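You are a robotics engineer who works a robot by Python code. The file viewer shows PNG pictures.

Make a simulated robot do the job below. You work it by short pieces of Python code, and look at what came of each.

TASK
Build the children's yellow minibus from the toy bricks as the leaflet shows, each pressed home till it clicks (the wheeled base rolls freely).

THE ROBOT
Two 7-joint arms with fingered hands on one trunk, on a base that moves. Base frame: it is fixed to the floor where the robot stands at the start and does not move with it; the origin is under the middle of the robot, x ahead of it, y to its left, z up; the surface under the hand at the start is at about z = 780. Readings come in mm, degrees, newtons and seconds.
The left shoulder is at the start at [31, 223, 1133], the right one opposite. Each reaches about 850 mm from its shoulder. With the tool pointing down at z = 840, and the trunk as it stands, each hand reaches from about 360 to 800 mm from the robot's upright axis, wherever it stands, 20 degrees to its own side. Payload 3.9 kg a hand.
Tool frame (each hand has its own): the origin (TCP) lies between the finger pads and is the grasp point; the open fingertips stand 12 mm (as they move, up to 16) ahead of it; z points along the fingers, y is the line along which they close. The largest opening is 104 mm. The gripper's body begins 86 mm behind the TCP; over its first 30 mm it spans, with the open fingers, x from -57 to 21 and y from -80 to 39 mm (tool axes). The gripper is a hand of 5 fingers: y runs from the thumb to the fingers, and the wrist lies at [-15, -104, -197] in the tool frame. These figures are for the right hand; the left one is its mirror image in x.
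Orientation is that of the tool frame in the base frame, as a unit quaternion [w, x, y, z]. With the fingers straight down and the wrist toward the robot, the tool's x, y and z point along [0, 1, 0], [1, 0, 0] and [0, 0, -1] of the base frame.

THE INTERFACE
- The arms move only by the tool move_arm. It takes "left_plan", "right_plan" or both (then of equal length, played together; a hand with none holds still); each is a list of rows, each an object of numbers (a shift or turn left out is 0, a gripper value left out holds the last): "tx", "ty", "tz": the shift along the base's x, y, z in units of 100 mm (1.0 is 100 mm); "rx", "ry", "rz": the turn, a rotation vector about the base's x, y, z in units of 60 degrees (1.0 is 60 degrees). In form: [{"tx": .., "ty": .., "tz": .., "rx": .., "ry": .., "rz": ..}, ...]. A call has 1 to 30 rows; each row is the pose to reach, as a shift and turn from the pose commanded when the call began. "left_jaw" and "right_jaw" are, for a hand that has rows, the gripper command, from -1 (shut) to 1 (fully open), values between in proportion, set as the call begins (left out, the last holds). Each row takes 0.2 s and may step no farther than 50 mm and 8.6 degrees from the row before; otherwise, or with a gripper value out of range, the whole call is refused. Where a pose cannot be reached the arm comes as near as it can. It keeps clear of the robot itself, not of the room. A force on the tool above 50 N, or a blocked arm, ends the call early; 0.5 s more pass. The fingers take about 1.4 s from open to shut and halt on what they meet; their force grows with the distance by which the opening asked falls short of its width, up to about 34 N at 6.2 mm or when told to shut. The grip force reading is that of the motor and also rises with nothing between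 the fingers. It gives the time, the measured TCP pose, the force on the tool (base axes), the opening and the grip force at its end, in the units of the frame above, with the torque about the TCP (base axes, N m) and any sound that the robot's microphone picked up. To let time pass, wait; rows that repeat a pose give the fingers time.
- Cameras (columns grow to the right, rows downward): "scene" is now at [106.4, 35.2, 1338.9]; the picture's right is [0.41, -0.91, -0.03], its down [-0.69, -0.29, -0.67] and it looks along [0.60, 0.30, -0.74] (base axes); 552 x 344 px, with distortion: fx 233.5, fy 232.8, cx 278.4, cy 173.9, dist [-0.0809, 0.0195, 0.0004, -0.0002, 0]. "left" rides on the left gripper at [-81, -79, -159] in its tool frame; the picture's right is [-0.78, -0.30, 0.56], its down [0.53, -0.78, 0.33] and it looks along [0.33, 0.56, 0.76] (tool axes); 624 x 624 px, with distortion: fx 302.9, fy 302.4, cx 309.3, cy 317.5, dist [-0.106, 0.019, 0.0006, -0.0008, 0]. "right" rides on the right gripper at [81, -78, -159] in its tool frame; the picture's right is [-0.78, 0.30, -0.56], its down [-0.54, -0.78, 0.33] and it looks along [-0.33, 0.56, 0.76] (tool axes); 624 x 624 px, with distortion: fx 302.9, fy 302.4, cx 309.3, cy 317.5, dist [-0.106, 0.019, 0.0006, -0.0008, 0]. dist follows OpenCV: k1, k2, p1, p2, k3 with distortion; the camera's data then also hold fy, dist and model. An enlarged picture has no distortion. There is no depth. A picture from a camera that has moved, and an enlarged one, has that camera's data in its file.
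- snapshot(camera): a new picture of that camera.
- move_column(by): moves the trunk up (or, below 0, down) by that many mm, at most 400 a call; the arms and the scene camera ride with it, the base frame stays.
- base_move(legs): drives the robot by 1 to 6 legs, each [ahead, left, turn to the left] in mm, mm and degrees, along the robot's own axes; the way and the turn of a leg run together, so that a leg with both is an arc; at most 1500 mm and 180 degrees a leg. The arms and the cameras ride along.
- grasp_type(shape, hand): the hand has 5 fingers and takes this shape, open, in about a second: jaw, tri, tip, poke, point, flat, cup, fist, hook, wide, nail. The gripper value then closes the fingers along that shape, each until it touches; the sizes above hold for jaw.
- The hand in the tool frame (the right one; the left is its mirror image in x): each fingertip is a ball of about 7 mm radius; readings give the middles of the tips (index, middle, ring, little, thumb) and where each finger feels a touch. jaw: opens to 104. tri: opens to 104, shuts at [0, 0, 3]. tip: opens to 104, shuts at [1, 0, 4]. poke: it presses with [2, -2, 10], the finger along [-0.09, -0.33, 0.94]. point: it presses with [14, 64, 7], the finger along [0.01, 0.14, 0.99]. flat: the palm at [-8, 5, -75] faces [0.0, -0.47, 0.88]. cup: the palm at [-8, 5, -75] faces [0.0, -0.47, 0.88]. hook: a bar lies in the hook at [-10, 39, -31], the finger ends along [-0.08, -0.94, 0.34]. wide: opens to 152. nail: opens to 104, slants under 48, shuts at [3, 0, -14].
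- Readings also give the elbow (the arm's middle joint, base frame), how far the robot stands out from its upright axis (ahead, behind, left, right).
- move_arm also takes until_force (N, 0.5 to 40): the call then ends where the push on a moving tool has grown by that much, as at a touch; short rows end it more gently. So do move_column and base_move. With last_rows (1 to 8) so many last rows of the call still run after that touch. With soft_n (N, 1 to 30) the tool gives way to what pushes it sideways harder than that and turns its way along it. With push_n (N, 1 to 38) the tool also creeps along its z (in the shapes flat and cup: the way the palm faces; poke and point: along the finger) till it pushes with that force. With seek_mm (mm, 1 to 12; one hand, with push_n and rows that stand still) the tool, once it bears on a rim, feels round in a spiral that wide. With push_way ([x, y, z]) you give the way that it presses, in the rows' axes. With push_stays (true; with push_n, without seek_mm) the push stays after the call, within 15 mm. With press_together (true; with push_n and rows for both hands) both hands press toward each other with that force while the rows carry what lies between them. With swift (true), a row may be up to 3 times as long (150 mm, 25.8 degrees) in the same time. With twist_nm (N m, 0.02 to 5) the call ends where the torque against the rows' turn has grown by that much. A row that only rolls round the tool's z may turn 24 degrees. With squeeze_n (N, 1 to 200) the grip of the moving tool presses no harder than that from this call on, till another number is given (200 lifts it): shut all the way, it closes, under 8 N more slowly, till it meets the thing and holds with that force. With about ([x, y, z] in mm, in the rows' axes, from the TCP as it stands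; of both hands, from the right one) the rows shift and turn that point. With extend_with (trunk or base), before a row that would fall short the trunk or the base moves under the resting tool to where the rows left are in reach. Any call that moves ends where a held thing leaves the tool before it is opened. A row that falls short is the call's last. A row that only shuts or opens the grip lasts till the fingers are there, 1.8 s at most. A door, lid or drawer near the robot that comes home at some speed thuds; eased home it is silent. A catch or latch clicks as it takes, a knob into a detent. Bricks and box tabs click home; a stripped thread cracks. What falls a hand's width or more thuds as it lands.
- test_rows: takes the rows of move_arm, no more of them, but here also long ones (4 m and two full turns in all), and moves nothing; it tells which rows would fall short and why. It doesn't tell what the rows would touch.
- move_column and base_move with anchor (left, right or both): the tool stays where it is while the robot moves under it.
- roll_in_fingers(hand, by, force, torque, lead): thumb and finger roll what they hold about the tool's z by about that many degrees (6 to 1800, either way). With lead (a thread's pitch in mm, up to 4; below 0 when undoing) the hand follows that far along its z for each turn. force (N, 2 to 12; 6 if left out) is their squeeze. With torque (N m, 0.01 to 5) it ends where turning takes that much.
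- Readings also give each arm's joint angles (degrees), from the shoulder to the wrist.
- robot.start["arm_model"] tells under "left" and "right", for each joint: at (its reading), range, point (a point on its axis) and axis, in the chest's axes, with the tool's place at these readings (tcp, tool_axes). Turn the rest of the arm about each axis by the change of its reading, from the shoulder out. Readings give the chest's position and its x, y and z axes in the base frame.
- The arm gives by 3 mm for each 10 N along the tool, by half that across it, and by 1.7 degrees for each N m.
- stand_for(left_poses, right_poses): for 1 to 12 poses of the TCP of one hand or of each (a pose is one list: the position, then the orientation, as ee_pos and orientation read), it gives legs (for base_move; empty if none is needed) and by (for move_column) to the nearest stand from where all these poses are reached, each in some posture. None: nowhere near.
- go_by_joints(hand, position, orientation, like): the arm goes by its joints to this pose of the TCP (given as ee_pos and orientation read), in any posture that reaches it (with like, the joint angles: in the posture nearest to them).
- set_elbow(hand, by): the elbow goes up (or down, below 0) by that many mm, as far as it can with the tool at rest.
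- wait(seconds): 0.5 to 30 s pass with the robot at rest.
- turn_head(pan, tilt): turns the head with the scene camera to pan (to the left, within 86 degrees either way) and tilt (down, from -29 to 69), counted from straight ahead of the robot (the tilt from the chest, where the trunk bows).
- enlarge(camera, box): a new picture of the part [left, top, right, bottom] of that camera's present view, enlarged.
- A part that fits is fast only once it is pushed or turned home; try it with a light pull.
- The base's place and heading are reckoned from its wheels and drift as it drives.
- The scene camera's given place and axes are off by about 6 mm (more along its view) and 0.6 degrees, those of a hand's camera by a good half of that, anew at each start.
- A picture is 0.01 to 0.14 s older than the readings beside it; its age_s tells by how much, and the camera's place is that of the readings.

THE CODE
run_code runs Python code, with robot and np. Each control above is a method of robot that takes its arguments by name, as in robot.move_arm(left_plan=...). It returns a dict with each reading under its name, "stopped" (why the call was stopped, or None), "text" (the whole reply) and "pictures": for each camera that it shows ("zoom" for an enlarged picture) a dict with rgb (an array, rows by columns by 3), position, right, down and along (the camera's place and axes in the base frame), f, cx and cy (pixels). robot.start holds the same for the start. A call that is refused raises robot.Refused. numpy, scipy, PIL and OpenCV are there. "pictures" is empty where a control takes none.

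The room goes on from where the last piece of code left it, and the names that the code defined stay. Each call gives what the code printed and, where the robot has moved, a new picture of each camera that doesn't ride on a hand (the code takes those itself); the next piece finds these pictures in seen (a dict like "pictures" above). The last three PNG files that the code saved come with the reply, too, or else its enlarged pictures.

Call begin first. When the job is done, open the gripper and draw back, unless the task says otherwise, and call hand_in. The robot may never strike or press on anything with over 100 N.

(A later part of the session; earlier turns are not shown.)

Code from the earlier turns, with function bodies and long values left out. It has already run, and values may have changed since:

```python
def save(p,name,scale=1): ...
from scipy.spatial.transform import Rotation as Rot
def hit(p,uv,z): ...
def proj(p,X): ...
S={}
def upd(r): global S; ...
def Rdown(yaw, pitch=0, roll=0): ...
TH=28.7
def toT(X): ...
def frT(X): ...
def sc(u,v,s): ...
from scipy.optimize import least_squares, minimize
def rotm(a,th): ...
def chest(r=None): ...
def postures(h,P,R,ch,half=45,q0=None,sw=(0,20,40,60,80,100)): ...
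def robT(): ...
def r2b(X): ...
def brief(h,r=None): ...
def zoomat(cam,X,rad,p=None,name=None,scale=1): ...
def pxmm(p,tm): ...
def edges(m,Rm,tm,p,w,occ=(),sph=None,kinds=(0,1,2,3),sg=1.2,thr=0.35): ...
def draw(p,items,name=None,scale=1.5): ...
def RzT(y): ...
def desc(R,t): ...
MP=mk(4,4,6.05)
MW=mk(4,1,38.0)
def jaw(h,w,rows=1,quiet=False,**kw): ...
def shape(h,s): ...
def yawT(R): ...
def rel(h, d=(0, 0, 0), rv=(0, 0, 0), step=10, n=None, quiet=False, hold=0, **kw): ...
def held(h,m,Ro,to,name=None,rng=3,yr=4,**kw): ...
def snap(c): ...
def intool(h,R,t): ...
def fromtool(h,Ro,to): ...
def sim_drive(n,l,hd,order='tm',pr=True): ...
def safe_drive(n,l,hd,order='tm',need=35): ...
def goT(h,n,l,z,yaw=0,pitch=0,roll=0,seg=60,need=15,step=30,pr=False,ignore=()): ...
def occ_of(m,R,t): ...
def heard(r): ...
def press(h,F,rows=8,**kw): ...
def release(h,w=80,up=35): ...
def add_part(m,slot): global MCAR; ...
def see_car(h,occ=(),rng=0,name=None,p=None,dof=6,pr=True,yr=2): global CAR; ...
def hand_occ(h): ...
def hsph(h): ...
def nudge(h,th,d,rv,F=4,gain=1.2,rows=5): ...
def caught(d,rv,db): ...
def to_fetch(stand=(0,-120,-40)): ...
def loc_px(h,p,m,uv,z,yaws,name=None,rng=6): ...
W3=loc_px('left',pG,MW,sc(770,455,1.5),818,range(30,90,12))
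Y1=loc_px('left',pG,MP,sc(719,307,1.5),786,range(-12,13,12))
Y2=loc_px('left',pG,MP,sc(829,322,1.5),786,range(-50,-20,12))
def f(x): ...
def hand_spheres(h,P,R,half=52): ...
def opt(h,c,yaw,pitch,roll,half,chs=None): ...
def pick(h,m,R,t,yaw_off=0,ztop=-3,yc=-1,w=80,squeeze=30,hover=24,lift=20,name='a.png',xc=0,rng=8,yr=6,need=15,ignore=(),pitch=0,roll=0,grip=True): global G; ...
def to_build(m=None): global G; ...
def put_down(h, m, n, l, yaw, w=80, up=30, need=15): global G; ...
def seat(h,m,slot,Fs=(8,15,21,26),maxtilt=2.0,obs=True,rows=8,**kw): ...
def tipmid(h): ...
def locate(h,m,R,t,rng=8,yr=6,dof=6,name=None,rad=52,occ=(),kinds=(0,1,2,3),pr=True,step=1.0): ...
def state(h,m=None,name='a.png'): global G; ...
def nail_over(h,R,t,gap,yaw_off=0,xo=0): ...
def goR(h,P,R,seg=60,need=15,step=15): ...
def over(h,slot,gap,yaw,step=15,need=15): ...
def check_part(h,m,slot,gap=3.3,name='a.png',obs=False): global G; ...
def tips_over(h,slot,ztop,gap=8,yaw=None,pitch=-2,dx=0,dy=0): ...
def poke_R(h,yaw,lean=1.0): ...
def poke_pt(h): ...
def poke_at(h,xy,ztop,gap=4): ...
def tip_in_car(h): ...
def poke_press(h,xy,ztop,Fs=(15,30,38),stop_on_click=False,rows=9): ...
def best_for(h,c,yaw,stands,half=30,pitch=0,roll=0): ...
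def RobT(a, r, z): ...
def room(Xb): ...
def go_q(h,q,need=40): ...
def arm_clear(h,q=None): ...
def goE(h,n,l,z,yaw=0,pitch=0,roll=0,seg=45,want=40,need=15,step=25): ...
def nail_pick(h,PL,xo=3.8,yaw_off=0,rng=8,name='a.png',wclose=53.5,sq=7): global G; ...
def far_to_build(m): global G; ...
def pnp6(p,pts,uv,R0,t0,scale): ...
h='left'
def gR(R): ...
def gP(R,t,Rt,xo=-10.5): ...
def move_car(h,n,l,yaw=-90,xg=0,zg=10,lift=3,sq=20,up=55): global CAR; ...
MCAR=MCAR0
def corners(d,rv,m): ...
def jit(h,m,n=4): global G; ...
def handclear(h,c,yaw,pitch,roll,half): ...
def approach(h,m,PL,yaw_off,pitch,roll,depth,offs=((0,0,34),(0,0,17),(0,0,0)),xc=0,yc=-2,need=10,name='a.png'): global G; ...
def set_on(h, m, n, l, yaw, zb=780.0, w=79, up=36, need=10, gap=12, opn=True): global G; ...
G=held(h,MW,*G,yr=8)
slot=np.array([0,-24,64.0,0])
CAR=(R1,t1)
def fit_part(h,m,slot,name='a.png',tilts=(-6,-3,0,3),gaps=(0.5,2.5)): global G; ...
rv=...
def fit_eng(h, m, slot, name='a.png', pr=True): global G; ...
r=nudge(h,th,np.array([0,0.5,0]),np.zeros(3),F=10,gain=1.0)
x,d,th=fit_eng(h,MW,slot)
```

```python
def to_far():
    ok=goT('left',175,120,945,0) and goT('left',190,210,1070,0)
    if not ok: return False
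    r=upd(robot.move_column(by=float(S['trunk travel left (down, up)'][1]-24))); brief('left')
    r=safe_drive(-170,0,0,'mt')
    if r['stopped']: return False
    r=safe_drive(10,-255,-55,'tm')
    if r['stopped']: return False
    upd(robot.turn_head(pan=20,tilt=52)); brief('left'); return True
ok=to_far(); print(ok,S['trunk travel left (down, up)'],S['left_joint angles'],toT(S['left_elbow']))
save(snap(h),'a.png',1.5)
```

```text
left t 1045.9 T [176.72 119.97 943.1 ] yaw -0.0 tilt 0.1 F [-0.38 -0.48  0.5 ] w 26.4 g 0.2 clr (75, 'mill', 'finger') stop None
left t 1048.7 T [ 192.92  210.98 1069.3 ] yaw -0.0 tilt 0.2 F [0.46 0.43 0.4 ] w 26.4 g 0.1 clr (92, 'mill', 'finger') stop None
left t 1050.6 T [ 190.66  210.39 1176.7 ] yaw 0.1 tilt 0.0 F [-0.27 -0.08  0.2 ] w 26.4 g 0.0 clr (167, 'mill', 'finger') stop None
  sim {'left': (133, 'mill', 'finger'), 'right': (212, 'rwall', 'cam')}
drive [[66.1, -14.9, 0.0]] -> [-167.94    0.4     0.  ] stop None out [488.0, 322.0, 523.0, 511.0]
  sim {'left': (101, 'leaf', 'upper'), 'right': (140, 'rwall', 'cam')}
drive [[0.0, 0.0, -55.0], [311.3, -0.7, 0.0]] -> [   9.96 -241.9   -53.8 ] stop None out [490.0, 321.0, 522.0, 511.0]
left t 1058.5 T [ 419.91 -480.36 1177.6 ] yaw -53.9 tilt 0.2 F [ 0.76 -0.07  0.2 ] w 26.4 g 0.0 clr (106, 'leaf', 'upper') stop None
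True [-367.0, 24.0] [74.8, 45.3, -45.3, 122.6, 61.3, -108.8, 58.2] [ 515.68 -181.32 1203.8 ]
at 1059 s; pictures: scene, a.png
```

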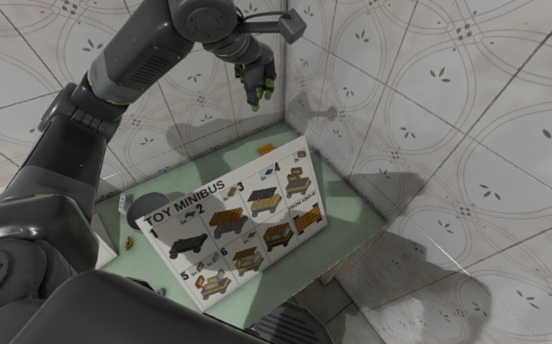

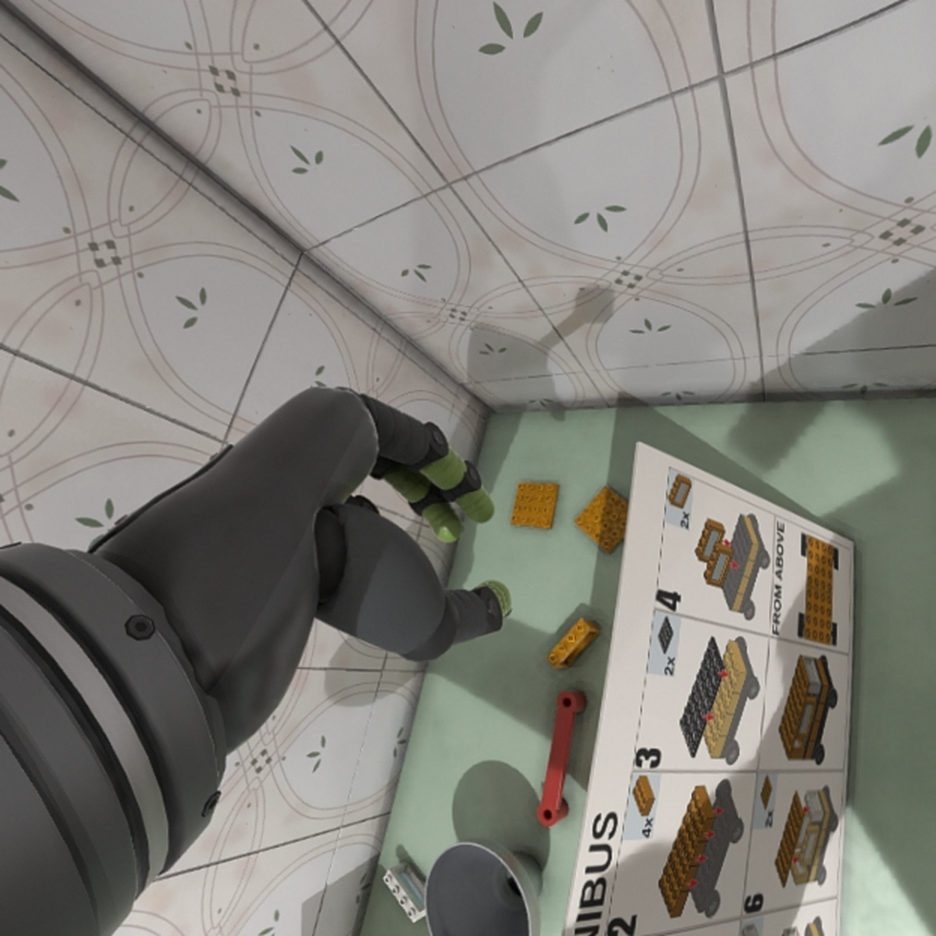

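```python
print(desc(*Y1),desc(*Y2),desc(*W3))
def evalp(h,c,yaw,half,pitch=0,roll=0,dz=0):
    ch=chest(); ch=(ch[0]+[0,0,dz],ch[1])
    res=postures(h,frT(c),Rdown(yaw+TH,pitch,roll),ch,half,q0=S[h+'_joint angles'],sw=(20,40,60,75,90))
    print(c,yaw,handclear(h,c,yaw,pitch,roll,half),[(r[1],r[0],r[2][0][1][:4]+'-'+r[2][0][2][:4]) for r in res],res[len(res)//2][3:] if res else None)
for c,ys in (([508,-592,795],(-124,-34)),([616,-603,795],(-90,0)),([518,-431,812],(-122,)),([610,-470,815],(-90,-45,0))):
    for y in ys: evalp(h,c,y,40)
ok=goT(h,560,-490,1130,-60,step=25,pr=True)
Rr,tr,i,z=locate(h,MP,*Y1,rng=8,name='a.png'); Y1=(Rr,tr)
Rr,tr,i,z=locate(h,MP,*Y2,rng=8,name='b.png'); Y2=(Rr,tr)
Rr,tr,i,z=locate(h,MW,*W3,rng=8,name='c.png'); W3=(Rr,tr)
```

```text
T [ 615.93 -602.78  785.52] ypr [ 0.41 -0.04  0.12] T [ 508.17 -591.73  785.23] ypr [-33.99   0.09  -0.19] T [ 517.72 -431.85  817.94] ypr [57.9  -0.05 -0.14]
[508, -592, 795] -124 [(86, 'rwall', 17), (90, 'leaf', 6)] [(90, 25, 'leaf-elbo'), (75, 43, 'leaf-elbo'), (60, 58, 'leaf-elbo'), (40, 61, 'leaf-elbo'), (20, 61, 'leaf-elbo')] (array([  73.,   24., -119.,   39.,  156.,  -44.,  -88.]), 607)
[508, -592, 795] -34 [(-8, 'leaf', 25), (36, 'rib', 25)] [(90, -4, 'leaf-wris'), (75, -3, 'leaf-wris'), (60, -3, 'leaf-fore'), (40, -9, 'leaf-fore'), (20, -9, 'leaf-fore')] (array([  80.,   24., -126.,   73.,   43.,  -47.,  105.]), 532)
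[616, -603, 795] -90 [(45, 'wall', 25), (70, 'rwall', 14)] [] None
[616, -603, 795] 0 [(30, 'rwall', 6), (50, 'wall', 14)] [(90, -3, 'leaf-fore'), (75, 5, 'leaf-fore'), (60, 9, 'leaf-fore'), (40, 10, 'leaf-fore'), (20, 10, 'leaf-fore')] (array([  72.,   10., -121.,   28.,   68.,  -54.,   96.]), 621)
[518, -431, 812] -122 [(20, 'redbar', 11), (75, 'rib', 14)] [(90, 19, 'redb-thum'), (75, 19, 'redb-thum'), (60, 19, 'redb-thum'), (40, 19, 'redb-thum'), (20, 19, 'redb-thum')] (array([  79.,   55., -121.,   78.,  143.,  -32.,  -85.]), 514)
[610, -470, 815] -90 [(53, 'wall', 25), (91, 'redbar', 11)] [(90, 45, 'wall-wris'), (75, 46, 'wall-wris'), (60, 49, 'wall-wris'), (40, 54, 'wall-wris'), (20, 54, 'wall-wris')] (array([  77.,   51., -118.,   66.,  137.,  -21.,  -54.]), 550)
[610, -470, 815] -45 [(64, 'wall', 24), (75, 'redbar', 11)] [(90, 57, 'leaf-uppe'), (75, 64, 'wall-fing'), (60, 64, 'wall-fing'), (40, 64, 'wall-fing'), (20, 64, 'wall-fing')] (array([  82.,   50., -124.,   82.,   37.,  -31.,   84.]), 501)
[610, -470, 815] 0 [(52, 'leaf', 25), (58, 'wall', 14)] [(90, 46, 'leaf-uppe'), (75, 53, 'leaf-wris'), (60, 54, 'leaf-wris'), (40, 54, 'leaf-wris'), (20, 54, 'leaf-wris')] (array([  82.,   38., -125.,   78.,   49.,  -62.,  120.]), 515)
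    [ 467.35 -482.62 1161.2 ] elb [ 520.03 -151.09 1205.7 ] [(108, 'leaf', 'thumb'), (160, 'wall', 'elbow')]
    [ 512.7  -486.82 1144.2 ] elb [ 518.56 -128.17 1195.  ] [(106, 'leaf', 'upper'), (161, 'wall', 'elbow')]
    [ 560.71 -488.48 1131.4 ] elb [ 519.77 -120.74 1193.2 ] [(104, 'leaf', 'upper'), (113, 'wall', 'finger')]
left t 1062.0 T [ 560.71 -488.48 1131.4 ] yaw -59.6 tilt 0.5 F [0.25 0.66 0.7 ] w 26.4 g 0.1 clr (104, 'leaf', 'upper') stop None
  loc T [ 614.75 -606.56  786.41] ypr [-0.03 -0.14 -0.1 ] s 2.78 n 516 inl 473 med 0.063
  loc T [ 507.09 -594.77  785.23] ypr [-34.39  -0.58  -0.5 ] s 2.62 n 434 inl 350 med 0.077
  loc T [ 514.53 -436.24  835.45] ypr [57.1   4.84  2.43] s 2.98 n 212 inl 160 med 0.059
at 1062 s; pictures: scene, a.png, b.png, c.png
```

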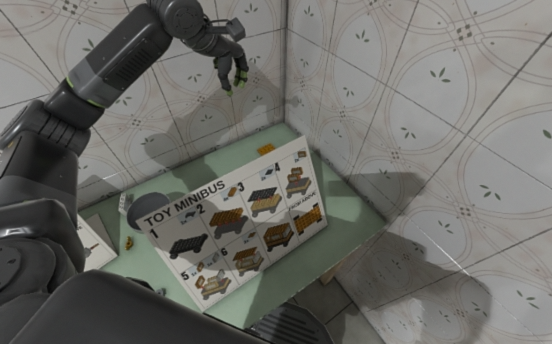

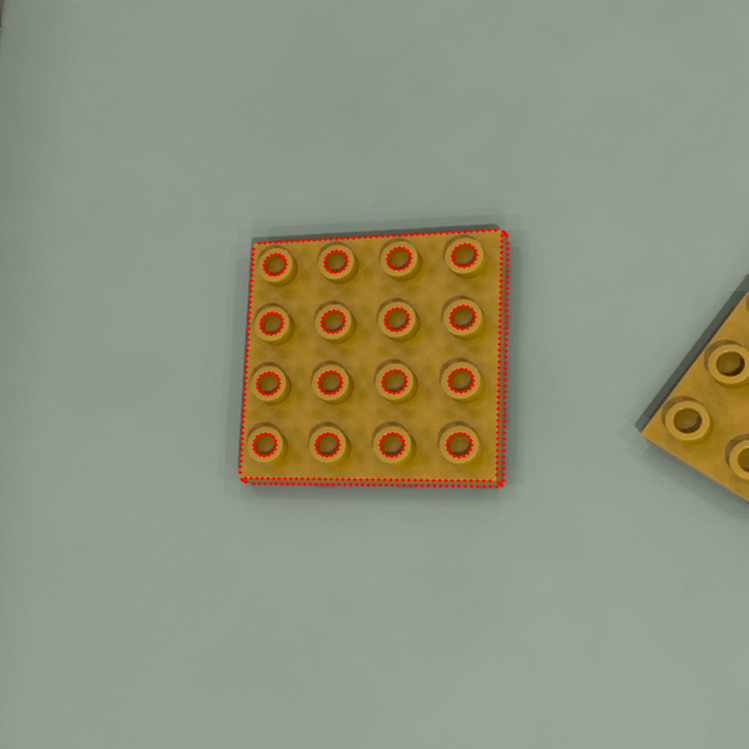

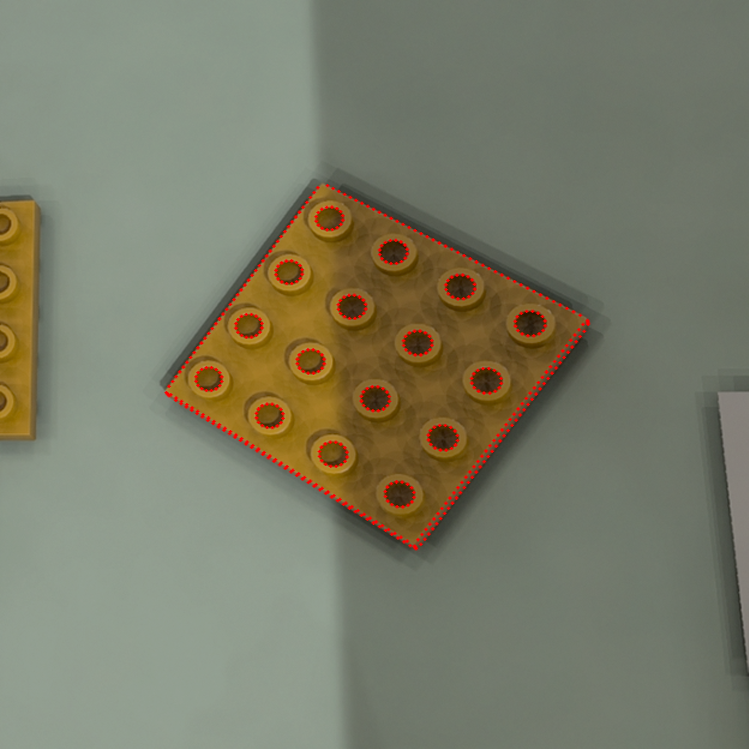

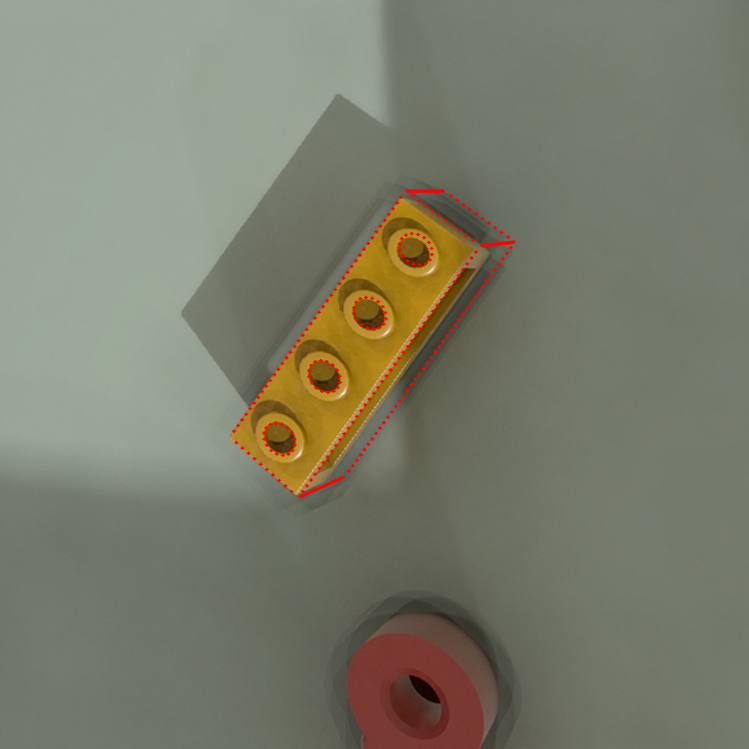

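```python
W3=(RzT(57.9),frT([517,-435,818.4]))
def evalq(h,c,yaw,half,dn=0,dl=0,dz=0,pitch=0,roll=0):
    ch=chest(); ch=(ch[0]+frT([dn,dl,dz]),ch[1])
    res=postures(h,frT(c),Rdown(yaw+TH,pitch,roll),ch,half,q0=S[h+'_joint angles'],sw=(20,40,60,75,90))
    print(c,yaw,(dn,dl,dz),[(r[1],r[0],r[2][0][1][:4]+'-'+r[2][0][2][:4]) for r in res],res[len(res)//2][3:] if res else None)
for dl,dz in ((0,-40),(-30,0),(-45,0),(-45,-30),(-70,0)):
    evalq(h,[615,-606,805],-90,33,0,dl,dz); evalq(h,[507,-595,805],-124,33,0,dl,dz)
for st in [(10,-272,-54),(10,-287,-54),(10,-312,-54)]: sim_drive(*st,'mt')
print(S['stands out'],chest())
print([ (np.round(r).tolist()) for r in robot.start['arm_model']['left']['range']])
```

```text
[615, -606, 805] -90 (0, 0, -40) [(90, 14, 'leaf-uppe'), (75, 28, 'leaf-uppe'), (60, 41, 'leaf-uppe'), (40, 44, 'wall-wris'), (20, 44, 'wall-wris')] (array([  77.,   26., -118.,   34.,  147.,  -34.,  -56.]), 615)
[507, -595, 805] -124 (0, 0, -40) [(90, 17, 'leaf-uppe'), (75, 39, 'leaf-uppe'), (60, 58, 'leaf-uppe'), (40, 65, 'leaf-uppe'), (20, 65, 'leaf-uppe')] (array([  81.,   28., -121.,   50.,  153.,  -43.,  -81.]), 589)
[615, -606, 805] -90 (0, -30, 0) [(90, 35, 'leaf-uppe'), (75, 42, 'wall-wris'), (60, 44, 'wall-wris'), (40, 46, 'wall-wris'), (20, 46, 'wall-wris')] (array([  73.,   29., -117.,   36.,  149.,  -31.,  -61.]), 612)
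[507, -595, 805] -124 (0, -30, 0) [(90, 37, 'leaf-uppe'), (75, 60, 'leaf-uppe'), (60, 81, 'leaf-uppe'), (40, 86, 'leaf-cam'), (20, 86, 'leaf-cam')] (array([  76.,   31., -120.,   51.,  153.,  -40.,  -86.]), 585)
[615, -606, 805] -90 (0, -45, 0) [(90, 38, 'leaf-uppe'), (75, 42, 'wall-wris'), (60, 44, 'wall-wris'), (40, 46, 'wall-wris'), (20, 46, 'wall-wris')] (array([  74.,   33., -117.,   42.,  148.,  -29.,  -60.]), 603)
[507, -595, 805] -124 (0, -45, 0) [(90, 39, 'leaf-uppe'), (75, 64, 'leaf-uppe'), (60, 86, 'leaf-cam'), (40, 86, 'leaf-cam'), (20, 86, 'leaf-cam')] (array([  77.,   34., -120.,   56.,  152.,  -38.,  -85.]), 576)
[615, -606, 805] -90 (0, -45, -30) [(90, 27, 'leaf-uppe'), (75, 40, 'wall-wris'), (60, 42, 'wall-wris'), (40, 45, 'wall-wris'), (20, 45, 'wall-wris')] (array([  79.,   36., -119.,   48.,  143.,  -28.,  -53.]), 592)
[507, -595, 805] -124 (0, -45, -30) [(90, 28, 'leaf-uppe'), (75, 54, 'leaf-uppe'), (60, 75, 'leaf-uppe'), (40, 84, 'leaf-uppe'), (20, 84, 'leaf-uppe')] (array([  82.,   36., -122.,   61.,  150.,  -38.,  -81.]), 564)
[615, -606, 805] -90 (0, -70, 0) [(90, 40, 'wall-wris'), (75, 41, 'wall-wris'), (60, 44, 'wall-wris'), (40, 46, 'wall-wris'), (20, 46, 'wall-wris')] (array([  75.,   38., -117.,   49.,  145.,  -26.,  -58.]), 590)
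[507, -595, 805] -124 (0, -70, 0) [(90, 41, 'leaf-uppe'), (75, 70, 'leaf-uppe'), (60, 86, 'leaf-cam'), (40, 86, 'leaf-cam'), (20, 86, 'leaf-cam')] (array([  78.,   39., -120.,   62.,  150.,  -36.,  -85.]), 561)
  sim {'left': (100, 'leaf', 'upper'), 'right': (109, 'rwall', 'cam')}
  sim {'left': (100, 'leaf', 'upper'), 'right': (94, 'rwall', 'cam')}
  sim {'left': (100, 'leaf', 'upper'), 'right': (69, 'rwall', 'cam')}
[580.0, 322.0, 565.0, 511.0] (array([ 100.1, -198.8, 1253.1]), array([[ 0.91,  0.43,  0.  ],
       [-0.43,  0.91, -0.  ],
       [-0.  , -0.  ,  1.  ]]))
[[-66.0, 170.0], [-23.0, 147.0], [-147.0, 147.0], [2.0, 144.0], [-164.0, 164.0], [-115.0, 115.0], [-172.0, 172.0]]
at 1062 s; pictures: none, as the robot has not moved
```

```python
r=safe_drive(10,-285,-54,'mt'); assert not r['stopped']
shape(h,'nail'); jaw(h,58,quiet=True,squeeze_n=7)
ok=goE(h,560,-530,1060,-90) and goE(h,530,-560,930,-120) and goE(h,512,-590,850,-124)
print(S['left_joint angles'])
Rr,tr,i,z=locate(h,MP,*Y2,rng=8,name='a.png'); Y2=(Rr,tr)
save(snap(h),'b.png',1.5)
```

```text
sim {'left': (100, 'leaf', 'upper'), 'right': (96, 'rwall', 'cam')}
drive [[34.8, -25.4, 0.0]] -> [  10.87 -290.62  -53.8 ] stop None out [581.0, 321.0, 565.0, 511.0]
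    [ 562.58 -530.66 1097.2 ] elb [ 514.75 -147.41 1183.1 ] (92, 'leaf', 'upper') chest z 1253.6
    [ 557.15 -529.96 1059.2 ] elb [ 515.28 -140.4  1166.6 ] (82, 'leaf', 'upper') chest z 1253.6
left t 1068.1 T [ 557.15 -529.96 1059.2 ] yaw -90.1 tilt 0.0 F [0.52 0.74 1.4 ] w 58.4 g 0.0 clr (82, 'leaf', 'upper') stop None
    [ 551.36 -537.62 1024.9 ] elb [ 509.59 -149.14 1153.3 ] (73, 'leaf', 'upper') chest z 1253.6
    [ 543.87 -544.01  996.  ] elb [ 503.92 -163.02 1141.2 ] (62, 'leaf', 'upper') chest z 1253.6
    [ 536.21 -554.87  962.  ] elb [ 499.24 -174.48 1127.6 ] (49, 'leaf', 'upper') chest z 1253.6
   elbow up: predicted (36, 'leaf', 'upper') -> (70, 'leaf', 'upper') None
    [ 530.62 -559.67  930.6 ] elb [ 510.52 -188.87 1150.  ] (71, 'leaf', 'upper') chest z 1253.6
left t 1072.6 T [ 530.62 -559.67  930.6 ] yaw -119.8 tilt 0.2 F [ 0.96 -0.53  0.2 ] w 58.4 g 0.1 clr (71, 'leaf', 'upper') stop None
    [ 522.   -576.05  889.7 ] elb [ 499.  -212.2 1134.4] (55, 'leaf', 'upper') chest z 1253.5
   elbow up: predicted (35, 'leaf', 'upper') -> (63, 'leaf', 'upper') None
    [ 510.73 -590.17  851.  ] elb [ 500.44 -238.52 1145.4 ] (63, 'leaf', 'upper') chest z 1253.2
left t 1075.5 T [ 510.73 -590.17  851.  ] yaw -123.7 tilt 0.1 F [-0.58 -0.02 -0.1 ] w 58.4 g 0.1 clr (63, 'leaf', 'upper') stop None
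[65.3, 41.6, -84.6, 63.8, 112.9, -50.2, -64.2]
  loc T [ 506.51 -596.44  785.07] ypr [-34.28  -0.11  -0.15] s 2.89 n 464 inl 448 med 0.044
at 1075 s; pictures: scene, a.png, b.png
```

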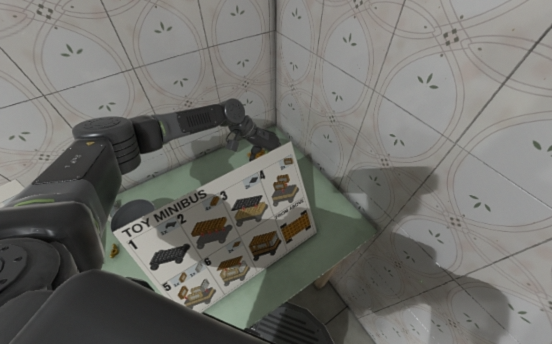

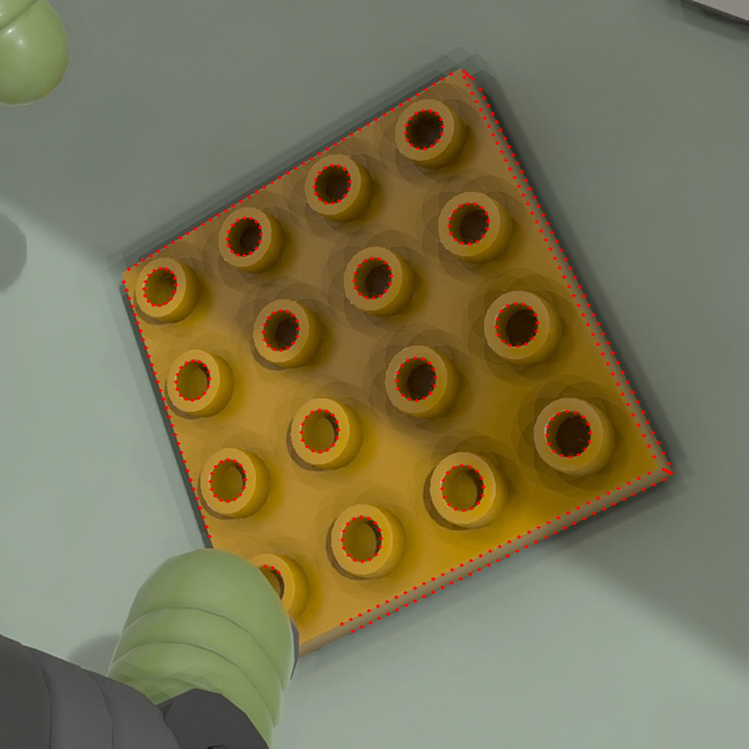

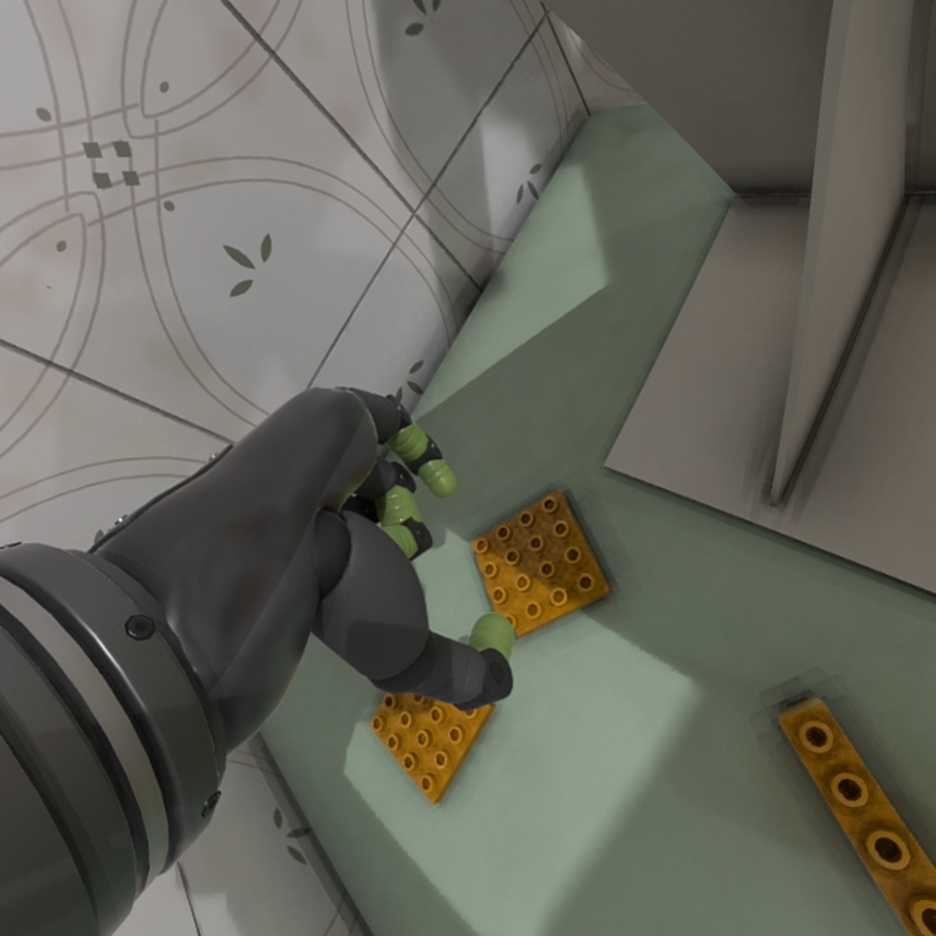

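```python
ok=goE(h,507,-595,815,-124,want=50); print(S['left_fingertips'])
ok=ok and nail_pick(h,Y2,yaw_off=-90,rng=4); print(ok)
```

```text
elbow up: predicted (43, 'leaf', 'upper') -> (71, 'leaf', 'upper') None
    [ 507.73 -593.77  814.8 ] elb [ 496.59 -263.67 1164.1 ] (74, 'leaf', 'upper') chest z 1253.4
left t 1077.6 T [ 507.73 -593.77  814.8 ] yaw -124.3 tilt 0.1 F [0.65 0.56 0.5 ] w 58.4 g 0.0 clr (74, 'leaf', 'upper') stop None
[[0.1, 36.3, -5.7], [8.7, -3.5, -47.4], [25.1, -6.5, -55.2], [37.7, -8.6, -61.4], [-1.3, -37.3, -6.9]]
  loc T [ 506.44 -596.64  785.58] ypr [-34.3   -0.18  -0.16] s 2.86 n 419 inl 410 med 0.037
  in tool [ 4.6  -0.18 21.53] [-0.04 -0.12 -0.29] 362 368
  in tool [ 4.15 -1.5   5.36] [ 0.02 -0.29 -0.08] 285 314
  in tool [ 3.34 -0.17  7.01] [-0.04 -0.21 -0.17] 307 326
  arm (59, 'leaf', 'upper')
left t 1083.2 T [ 503.75 -595.01  783.9 ] yaw -124.4 tilt 0.1 F [ 0.58 -1.23  1.2 ] w 57.7 g 0.0 clr (52, 'leaf', 'upper') stop stopped in row 13 (left hand): the force on the tool changed by as much as was asked; the commanded pose now lies on the row's line, as far along as the tool got
   >> left_touch: [[1.4, 32.0, -1.6], -, -, -, [0.3, -32.3, -3.1]]
  press 3 F [ 0.17 -0.13  2.21] tq [ 0.02 -0.05 -0.03] stop None []
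  w 58.2 g 0.0 Fz 2.21 tips [-0.3, 36.2, -6.7] [-0.5, -36.9, -7.8] touch ([-0.6, 30.7, -3.1], [0.6, -32.0, -2.8]) None
  held: t [ 3.47 -0.86 -2.93] ypr [89.97 -0.13 -0.14] n 316 inl 292 med 0.036
   top z 785.1
  w 57.3 g 5.0 Fz 3.15 tips [-0.1, 34.2, -7.6] [-0.1, -35.4, -8.6] touch ([0.6, 30.9, -2.9], [0.7, -31.7, -3.1]) None
  held: t [ 3.49 -0.97 -2.69] ypr [89.99 -0.16 -0.05] n 303 inl 280 med 0.037
   top z 785.2
  w 57.2 g 5.3 Fz 3.13 tips [-0.1, 34.2, -7.6] [-1.0, -35.0, -8.0] touch ([0.2, 31.1, -1.8], [0.2, -32.5, -1.3]) None
  held: t [ 3.69 -0.67 -1.57] ypr [89.98 -0.17 -0.  ] n 309 inl 287 med 0.042
   top z 785.8
  w 56.4 g 7.0 Fz 1.71 tips [0.5, 34.1, -8.2] [0.4, -33.0, -8.3] touch ([3.4, 32.1, -1.2], [2.1, -32.9, 0.1]) None
  held: t [ 3.83 -0.27 -1.52] ypr [89.68 -0.23 -0.3 ] n 302 inl 282 med 0.036
   top z 785.1
  w 56.4 g 7.0 Fz 0.67 tips [0.5, 34.1, -8.2] [-0.5, -35.3, -8.5] touch ([3.0, 31.6, -1.2], [2.7, -31.7, -0.6]) None
  held: t [ 3.8  -0.47 -1.54] ypr [89.57 -0.95 -0.41] n 308 inl 288 med 0.037
   top z 786.1
  w 56.4 g 6.9 Fz -0.06 tips [0.5, 34.1, -8.2] [-0.5, -35.3, -8.5] touch ([4.3, 32.3, -1.1], [3.7, -31.7, 0.0]) None
  held: t [ 3.62 -0.72 -1.54] ypr [89.64 -5.45 -0.47] n 315 inl 304 med 0.037
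   top z 789.2
  w 56.3 g 7.3 Fz 0.09 tips [0.5, 34.1, -8.2] [-1.3, -35.1, -8.5] touch ([3.5, 32.3, -0.7], [2.4, -31.8, -0.4]) None
  held: t [ 3.17 -0.82 -1.73] ypr [90.29 -5.36 -0.37] n 315 inl 307 med 0.03
   top z 792.2
True
at 1091 s; pictures: scene, a.png
```

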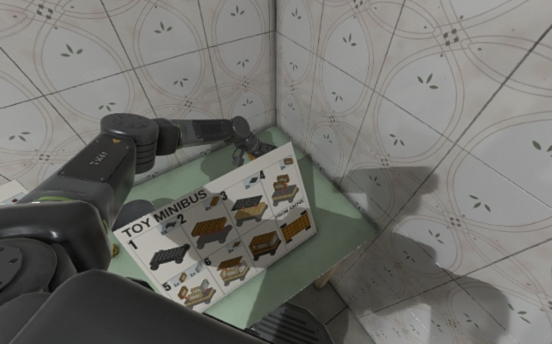

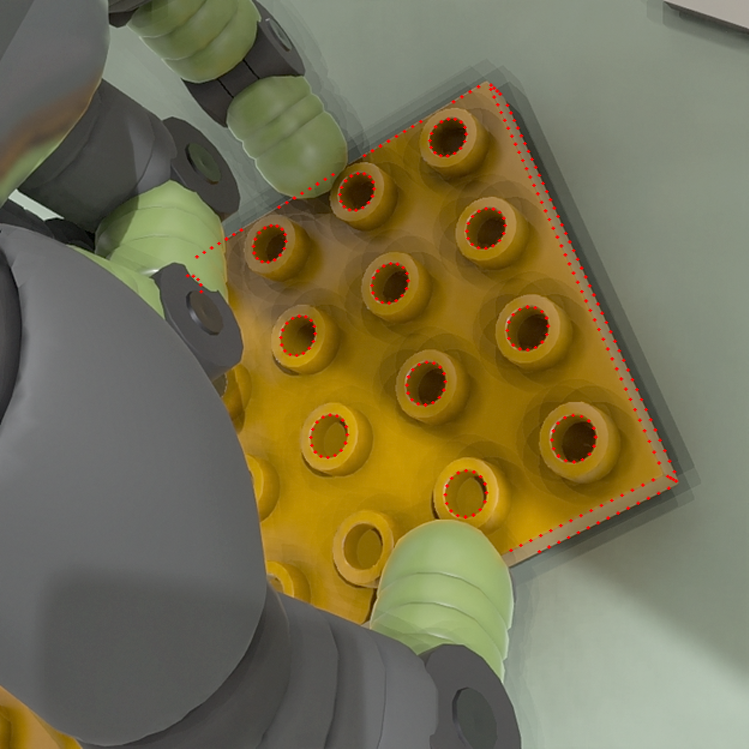

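```python
rel(h,(0,0,16),step=3,quiet=True); state(h,MP); assert G[1][2]<1.5
ok=goE(h,560,-590,810,-105,step=8,want=45) and goE(h,607,-605,810,-90,step=8,want=45); state(h,MP); assert ok and G[1][2]<1.5
occ=[occ_of(MP,*fromtool(h,*G))]
Rr,tr,i,z=locate(h,MP,*Y1,rng=4,yr=2,occ=occ,name='b.png')
```

```text
w 56.3 g 7.2 Fz 0.7 tips [0.5, 34.1, -8.2] [-1.3, -35.1, -8.5] touch ([4.5, 32.1, -0.5], [2.8, -31.2, 0.3]) None
  held: t [ 3.14 -0.77 -1.66] ypr [90.34 -5.45 -0.44] n 316 inl 311 med 0.027
   top z 806.8
    [ 530.66 -593.33  809.6 ] elb [ 498.22 -258.4  1154.2 ] (70, 'leaf', 'upper') chest z 1253.4
    [ 560.31 -589.15  809.4 ] elb [ 501.41 -255.7  1165.7 ] (76, 'leaf', 'upper') chest z 1253.8
left t 1095.0 T [ 560.31 -589.15  809.4 ] yaw -105.3 tilt 0.0 F [ 0.03  0.89 -1.1 ] w 56.3 g 6.8 clr (71, 'wall', 'wrist') stop None
   >> left_touch: [[5.4, 32.0, -1.5], -, -, -, [3.4, -31.4, 0.8]]
    [ 585.3  -595.99  808.7 ] elb [ 495.73 -261.49 1161.1 ] (74, 'leaf', 'upper') chest z 1253.8
    [ 605.4  -605.29  809.9 ] elb [ 496.75 -272.53 1163.  ] (73, 'leaf', 'upper') chest z 1253.8
left t 1098.0 T [ 605.4  -605.29  809.9 ] yaw -89.7 tilt 0.3 F [0.58 0.02 0.5 ] w 55.9 g 7.2 clr (53, 'wall', 'wrist') stop None
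   >> left_touch: [[5.4, 32.1, -0.9], -, -, -, [3.5, -32.9, 0.1]]
  w 55.9 g 7.2 Fz 0.5 tips [0.5, 34.1, -8.2] [0.4, -35.0, -8.2] touch ([5.4, 32.1, -0.9], [3.5, -32.9, 0.1]) None
  held: t [ 3.3  -0.69 -1.75] ypr [90.07 -6.38 -0.16] n 317 inl 300 med 0.027
   top z 810.2
numpy/_core/fromnumeric.py:3860: RuntimeWarning: Mean of empty slice.
  return _methods._mean(a, axis=axis, dtype=dtype,
numpy/_core/_methods.py:144: RuntimeWarning: invalid value encountered in scalar divide
  ret = ret.dtype.type(ret / rcount)
  loc T [ 555.82 -560.48  935.6 ] ypr [-22.13  51.67  15.78] s 2.37 n 0 inl 0 med nan
at 1098 s; pictures: scene, a.png, b.png
```

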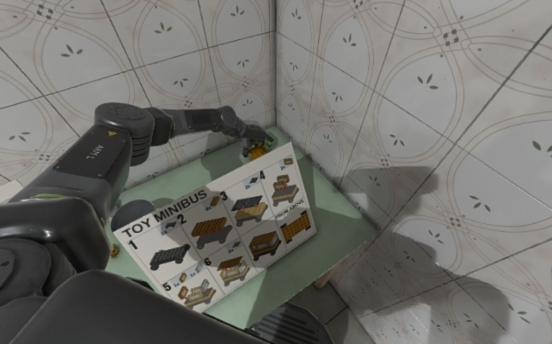

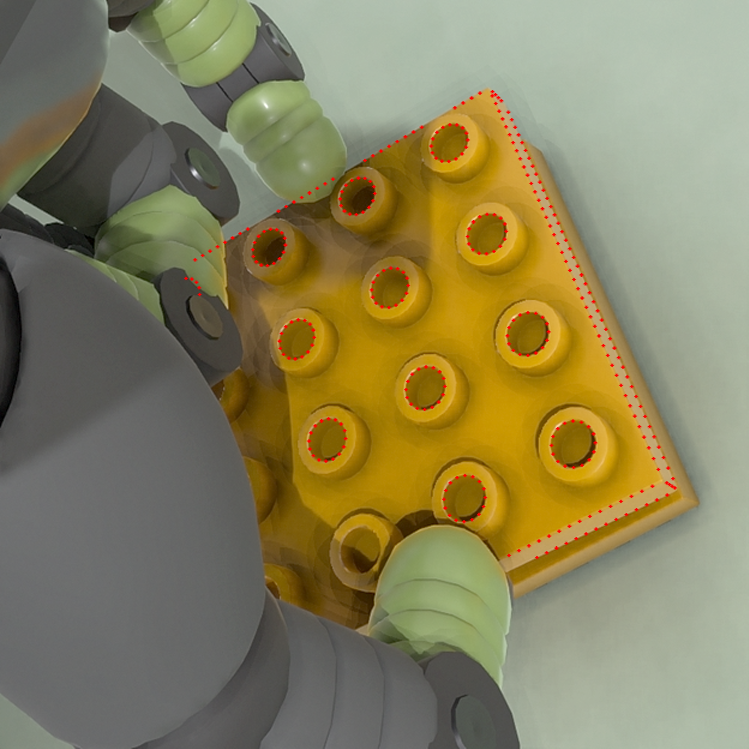

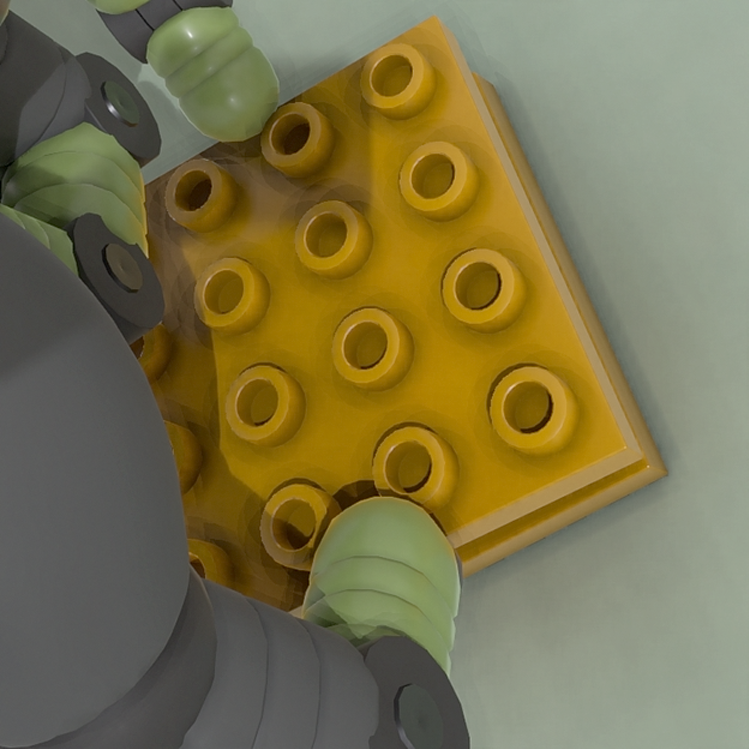

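```python
z=zoomat(h,Y1[1]-Y1[0]@[0,0,MP['H']/2-2],52)
c=toT(hit(z,sc(667,473,1.2),779.5)); print(c, c+[31.7,-31.7,0])
Y1=(RzT(0.),frT([c[0]+31.7,c[1]-31.7,786.2])) if np.abs(c[:2]+[31.7,-31.7]-[614.5,-607]).max()<3 else Y1
c=toT(Y1[1]); Rw,tw=fromtool(h,*G); print(desc(Rw,tw))
rel(h,(c[0]-5-toT(tw)[0],c[1]-toT(tw)[1],-5),step=4,quiet=True)
rel(h,(0,0,-12),step=1,until_force=1.5,quiet=True); state(h,MP); print(desc(*fromtool(h,*G)))
```

```text
[ 583.5  -576.72  779.5 ] [ 615.2  -608.42  779.5 ]
T [ 609.73 -605.02  810.22] ypr [ 0.24 -6.61 -0.47]
  w 55.8 g 6.6 Fz 1.4 tips [0.5, 34.1, -8.2] [0.4, -35.0, -8.2] touch ([3.1, 31.5, -1.0], [3.1, -32.6, -1.1]) None
  held: t [ 3.44 -0.64 -2.09] ypr [89.95 -0.64  0.27] n 316 inl 279 med 0.034
   top z 795.7
T [ 608.77 -609.82  795.71] ypr [ 0.   -0.89 -0.05]
at 1101 s; pictures: scene, a.png
```

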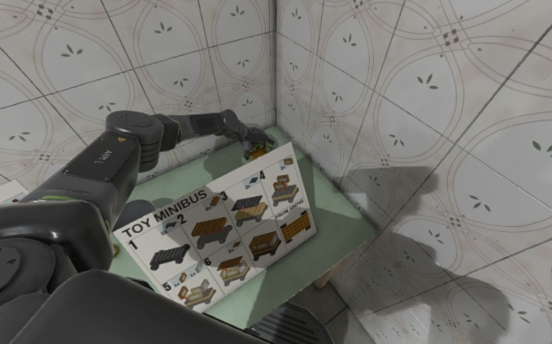

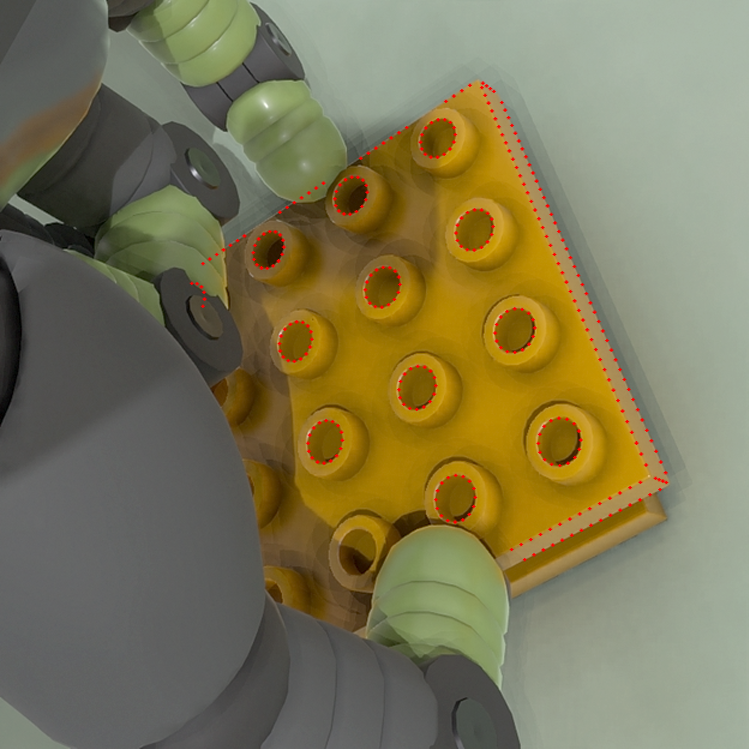

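```python
PL=fromtool(h,*G); jaw(h,62,quiet=True); print(heard(S)); rel(h,(0,0,36),step=8,quiet=True)
shape(h,'tri'); jaw(h,78,quiet=True); print(arm_clear(h))
PL=(RzT(yawT(PL[0])),PL[1])
PL=approach(h,MP,PL,-90,0,0,3.6,offs=((0,0,22),(0,0,0)),yc=-2.5)
if PL:
    jaw(h,0,squeeze_n=12,rows=2,quiet=True); state(h,MP)
    rel(h,(0,0,6),step=2,quiet=True,hold=1); state(h,MP)
```

```text
[]
(87, 'leaf', 'upper')
  loc T [ 609.43 -606.54  796.89] ypr [ 0.59 -0.3  -0.21] s 2.60 n 416 inl 403 med 0.042
   grip point in tool [-0.37 -5.32 27.13] (48, 'wall', 'wrist') (76, 'leaf', 'upper')
  loc T [ 609.67 -606.05  796.73] ypr [ 0.71 -0.31 -0.17] s 2.58 n 369 inl 341 med 0.041
   grip point in tool [-0.27 -2.49  3.46] (49, 'wall', 'wrist') (60, 'leaf', 'upper')
  w 57.5 g 11.4 Fz -0.14 tips [-9.2, 35.0, 4.0] [-1.5, -38.2, 3.3] touch ([-8.9, 30.3, 4.3], [-1.1, -33.6, 3.2]) None
  held: t [-0.83 -1.83 -0.75] ypr [90.3   0.28  0.45] n 356 inl 324 med 0.036
   top z 797.3
  w 57.2 g 11.9 Fz -1.1 tips [-9.2, 35.0, 4.0] [-1.0, -38.9, 2.4] touch ([-9.0, 30.5, 4.5], [-0.4, -34.0, 3.0]) None
  held: t [-0.76 -2.23 -0.78] ypr [90.39  0.28  0.5 ] n 356 inl 330 med 0.034
   top z 802.5
at 1113 s; pictures: scene, a.png
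```

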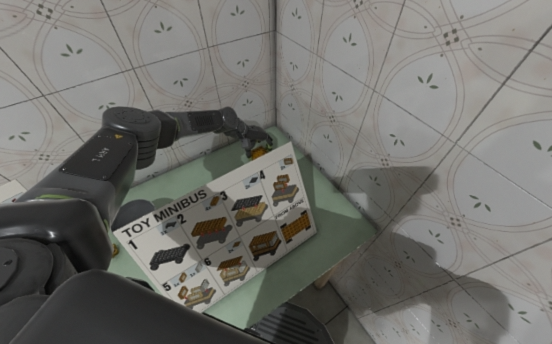

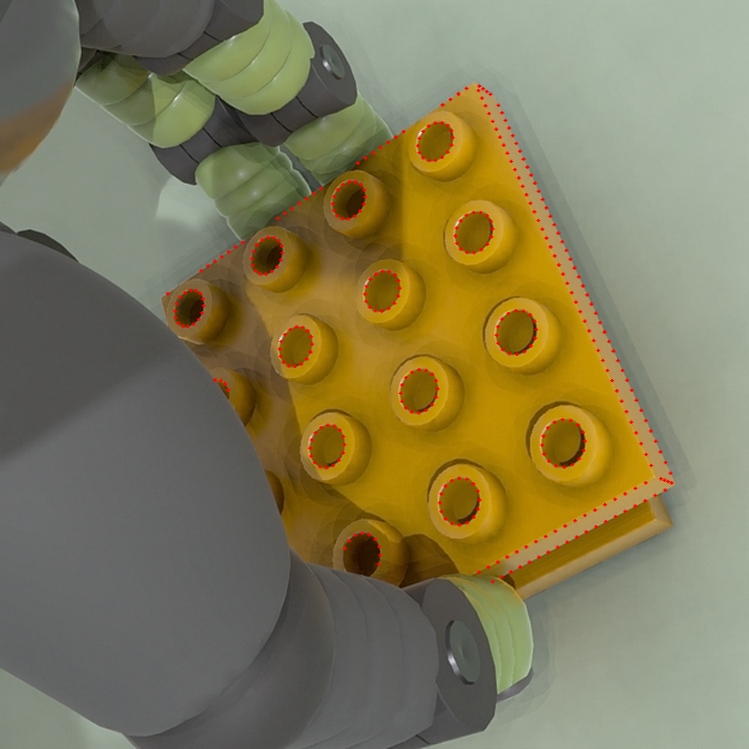

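```python
def chk(m,g0,tol=1.5):
    global G
    G=held('left',m,*G,name='a.png'); ok=np.abs(G[1]-g0).max()<tol and not S['stopped']
    if not ok: print('CHECK FAILED')
    return ok
jaw(h,0,squeeze_n=16,rows=2,quiet=True); G=held(h,MP,*G); g0=G[1].copy()
rel(h,(0,0,20),step=6,quiet=True)
ok=chk(MP,g0) and goE(h,575,-530,860,-85,step=15)
Rr,tr,i,z=locate(h,MP,*Y1,rng=4,name='b.png'); Y1=(Rr,tr)
ok=ok and chk(MP,g0) and goE(h,565,-510,1000,-70,step=20) and chk(MP,g0) and goE(h,540,-510,1160,-55,step=20) and chk(MP,g0)
o=robT(); c=toT(r2b([430,200,1180])); print(c)
ok=ok and goT(h,*c,o[2],step=20) and chk(MP,g0); print(ok,S['left_joint angles'],toT(S['left_elbow']))
```

```text
held: t [-0.43 -2.29 -0.8 ] ypr [90.49  0.35  0.56] n 354 inl 313 med 0.034
  held: t [-0.4  -2.29 -0.79] ypr [90.52  0.49  0.55] n 355 inl 320 med 0.037
    [ 597.86 -582.01  835.9 ] elb [ 510.88 -242.99 1199.3 ] (96, 'wall', 'fore') chest z 1253.5
    [ 585.1  -555.75  845.7 ] elb [ 520.9  -220.09 1224.4 ] (110, 'wall', 'fore') chest z 1253.5
    [ 575.12 -530.45  860.2 ] elb [ 527.33 -196.48 1251.7 ] (122, 'wall', 'fore') chest z 1253.4
left t 1117.6 T [ 575.12 -530.45  860.2 ] yaw -84.7 tilt 0.1 F [ 0.37  0.25 -0.2 ] w 56.8 g 16.6 clr (62, 'leaf', 'cam') stop None
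   >> left_touch: [[-9.4, 30.2, 3.3], [7.3, 30.1, 3.8], -, -, [-0.1, -33.9, 2.9]]
  (alias fixed)
  loc T [ 612.24 -588.51  789.43] ypr [2.38 1.04 0.63] s 1.21 n 131 inl 98 med 0.068
  held: t [-0.34 -2.29 -0.67] ypr [89.35 -0.14  0.42] n 352 inl 326 med 0.034
    [ 573.92 -524.1   895.8 ] elb [ 524.26 -178.15 1273.3 ] (129, 'wall', 'fore') chest z 1253.4
    [ 569.46 -522.68  931.6 ] elb [ 524.71 -151.71 1272.7 ] (138, 'leaf', 'fore') chest z 1253.2
    [ 568.13 -513.86  963.5 ] elb [ 523.32 -131.12 1279.4 ] (146, 'wall', 'fore') chest z 1253.1
    [ 563.93 -510.08  999.3 ] elb [ 519.81 -119.85 1289.8 ] (156, 'wall', 'fore') chest z 1252.8
left t 1121.8 T [ 563.93 -510.08  999.3 ] yaw -69.8 tilt 0.0 F [-0.41 -0.12 -0.6 ] w 56.7 g 16.2 clr (94, 'leaf', 'cam') stop None
   >> left_touch: [[-8.4, 29.9, 4.3], [7.8, 30.2, 4.9], -, -, [-0.4, -33.4, 3.5]]
  held: t [-0.4  -2.27 -0.56] ypr [90.08  0.58  0.51] n 353 inl 313 med 0.036
    [ 557.41 -510.95 1040.7 ] elb [ 517.37 -116.8  1298.5 ] (164, 'wall', 'elbow') chest z 1252.8
    [ 551.35 -509.12 1077.9 ] elb [ 516.84 -110.47 1310.2 ] (166, 'wall', 'elbow') chest z 1252.8
    [ 545.8  -511.33 1121.6 ] elb [ 514.27 -109.97 1328.6 ] (167, 'wall', 'elbow') chest z 1253.7
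    [ 540.86 -509.53 1160.1 ] elb [ 508.78 -115.41 1340.7 ] (169, 'wall', 'elbow') chest z 1253.7
left t 1126.1 T [ 540.86 -509.53 1160.1 ] yaw -54.6 tilt 0.6 F [-0.45  0.02  1.4 ] w 56.5 g 16.0 clr (131, 'wall', 'finger') stop None
   >> left_touch: [[-8.3, 30.9, 4.2], [9.0, 29.4, 4.0], -, -, [0.1, -34.4, 3.0]]
  held: t [-0.26 -2.42 -0.74] ypr [90.14 -0.34  0.39] n 347 inl 329 med 0.034
[ 426.18 -519.36 1180.  ]
left t 1129.1 T [ 426.29 -519.31 1179.4 ] yaw -53.6 tilt 0.5 F [-0.61  0.34 -0.1 ] w 56.5 g 15.8 clr (111, 'leaf', 'thumb') stop None
   >> left_touch: [[-7.9, 30.0, 4.1], [8.6, 30.1, 3.5], -, -, [0.0, -33.8, 3.3]]
  held: t [-0.55 -2.5  -0.86] ypr [90.52 -0.37  0.39] n 340 inl 325 med 0.032
True [128.3, 54.6, -110.3, 122.6, 79.9, -73.3, 69.8] [ 503.99 -151.66 1373.3 ]
at 1129 s; pictures: scene, b.png, a.png
```

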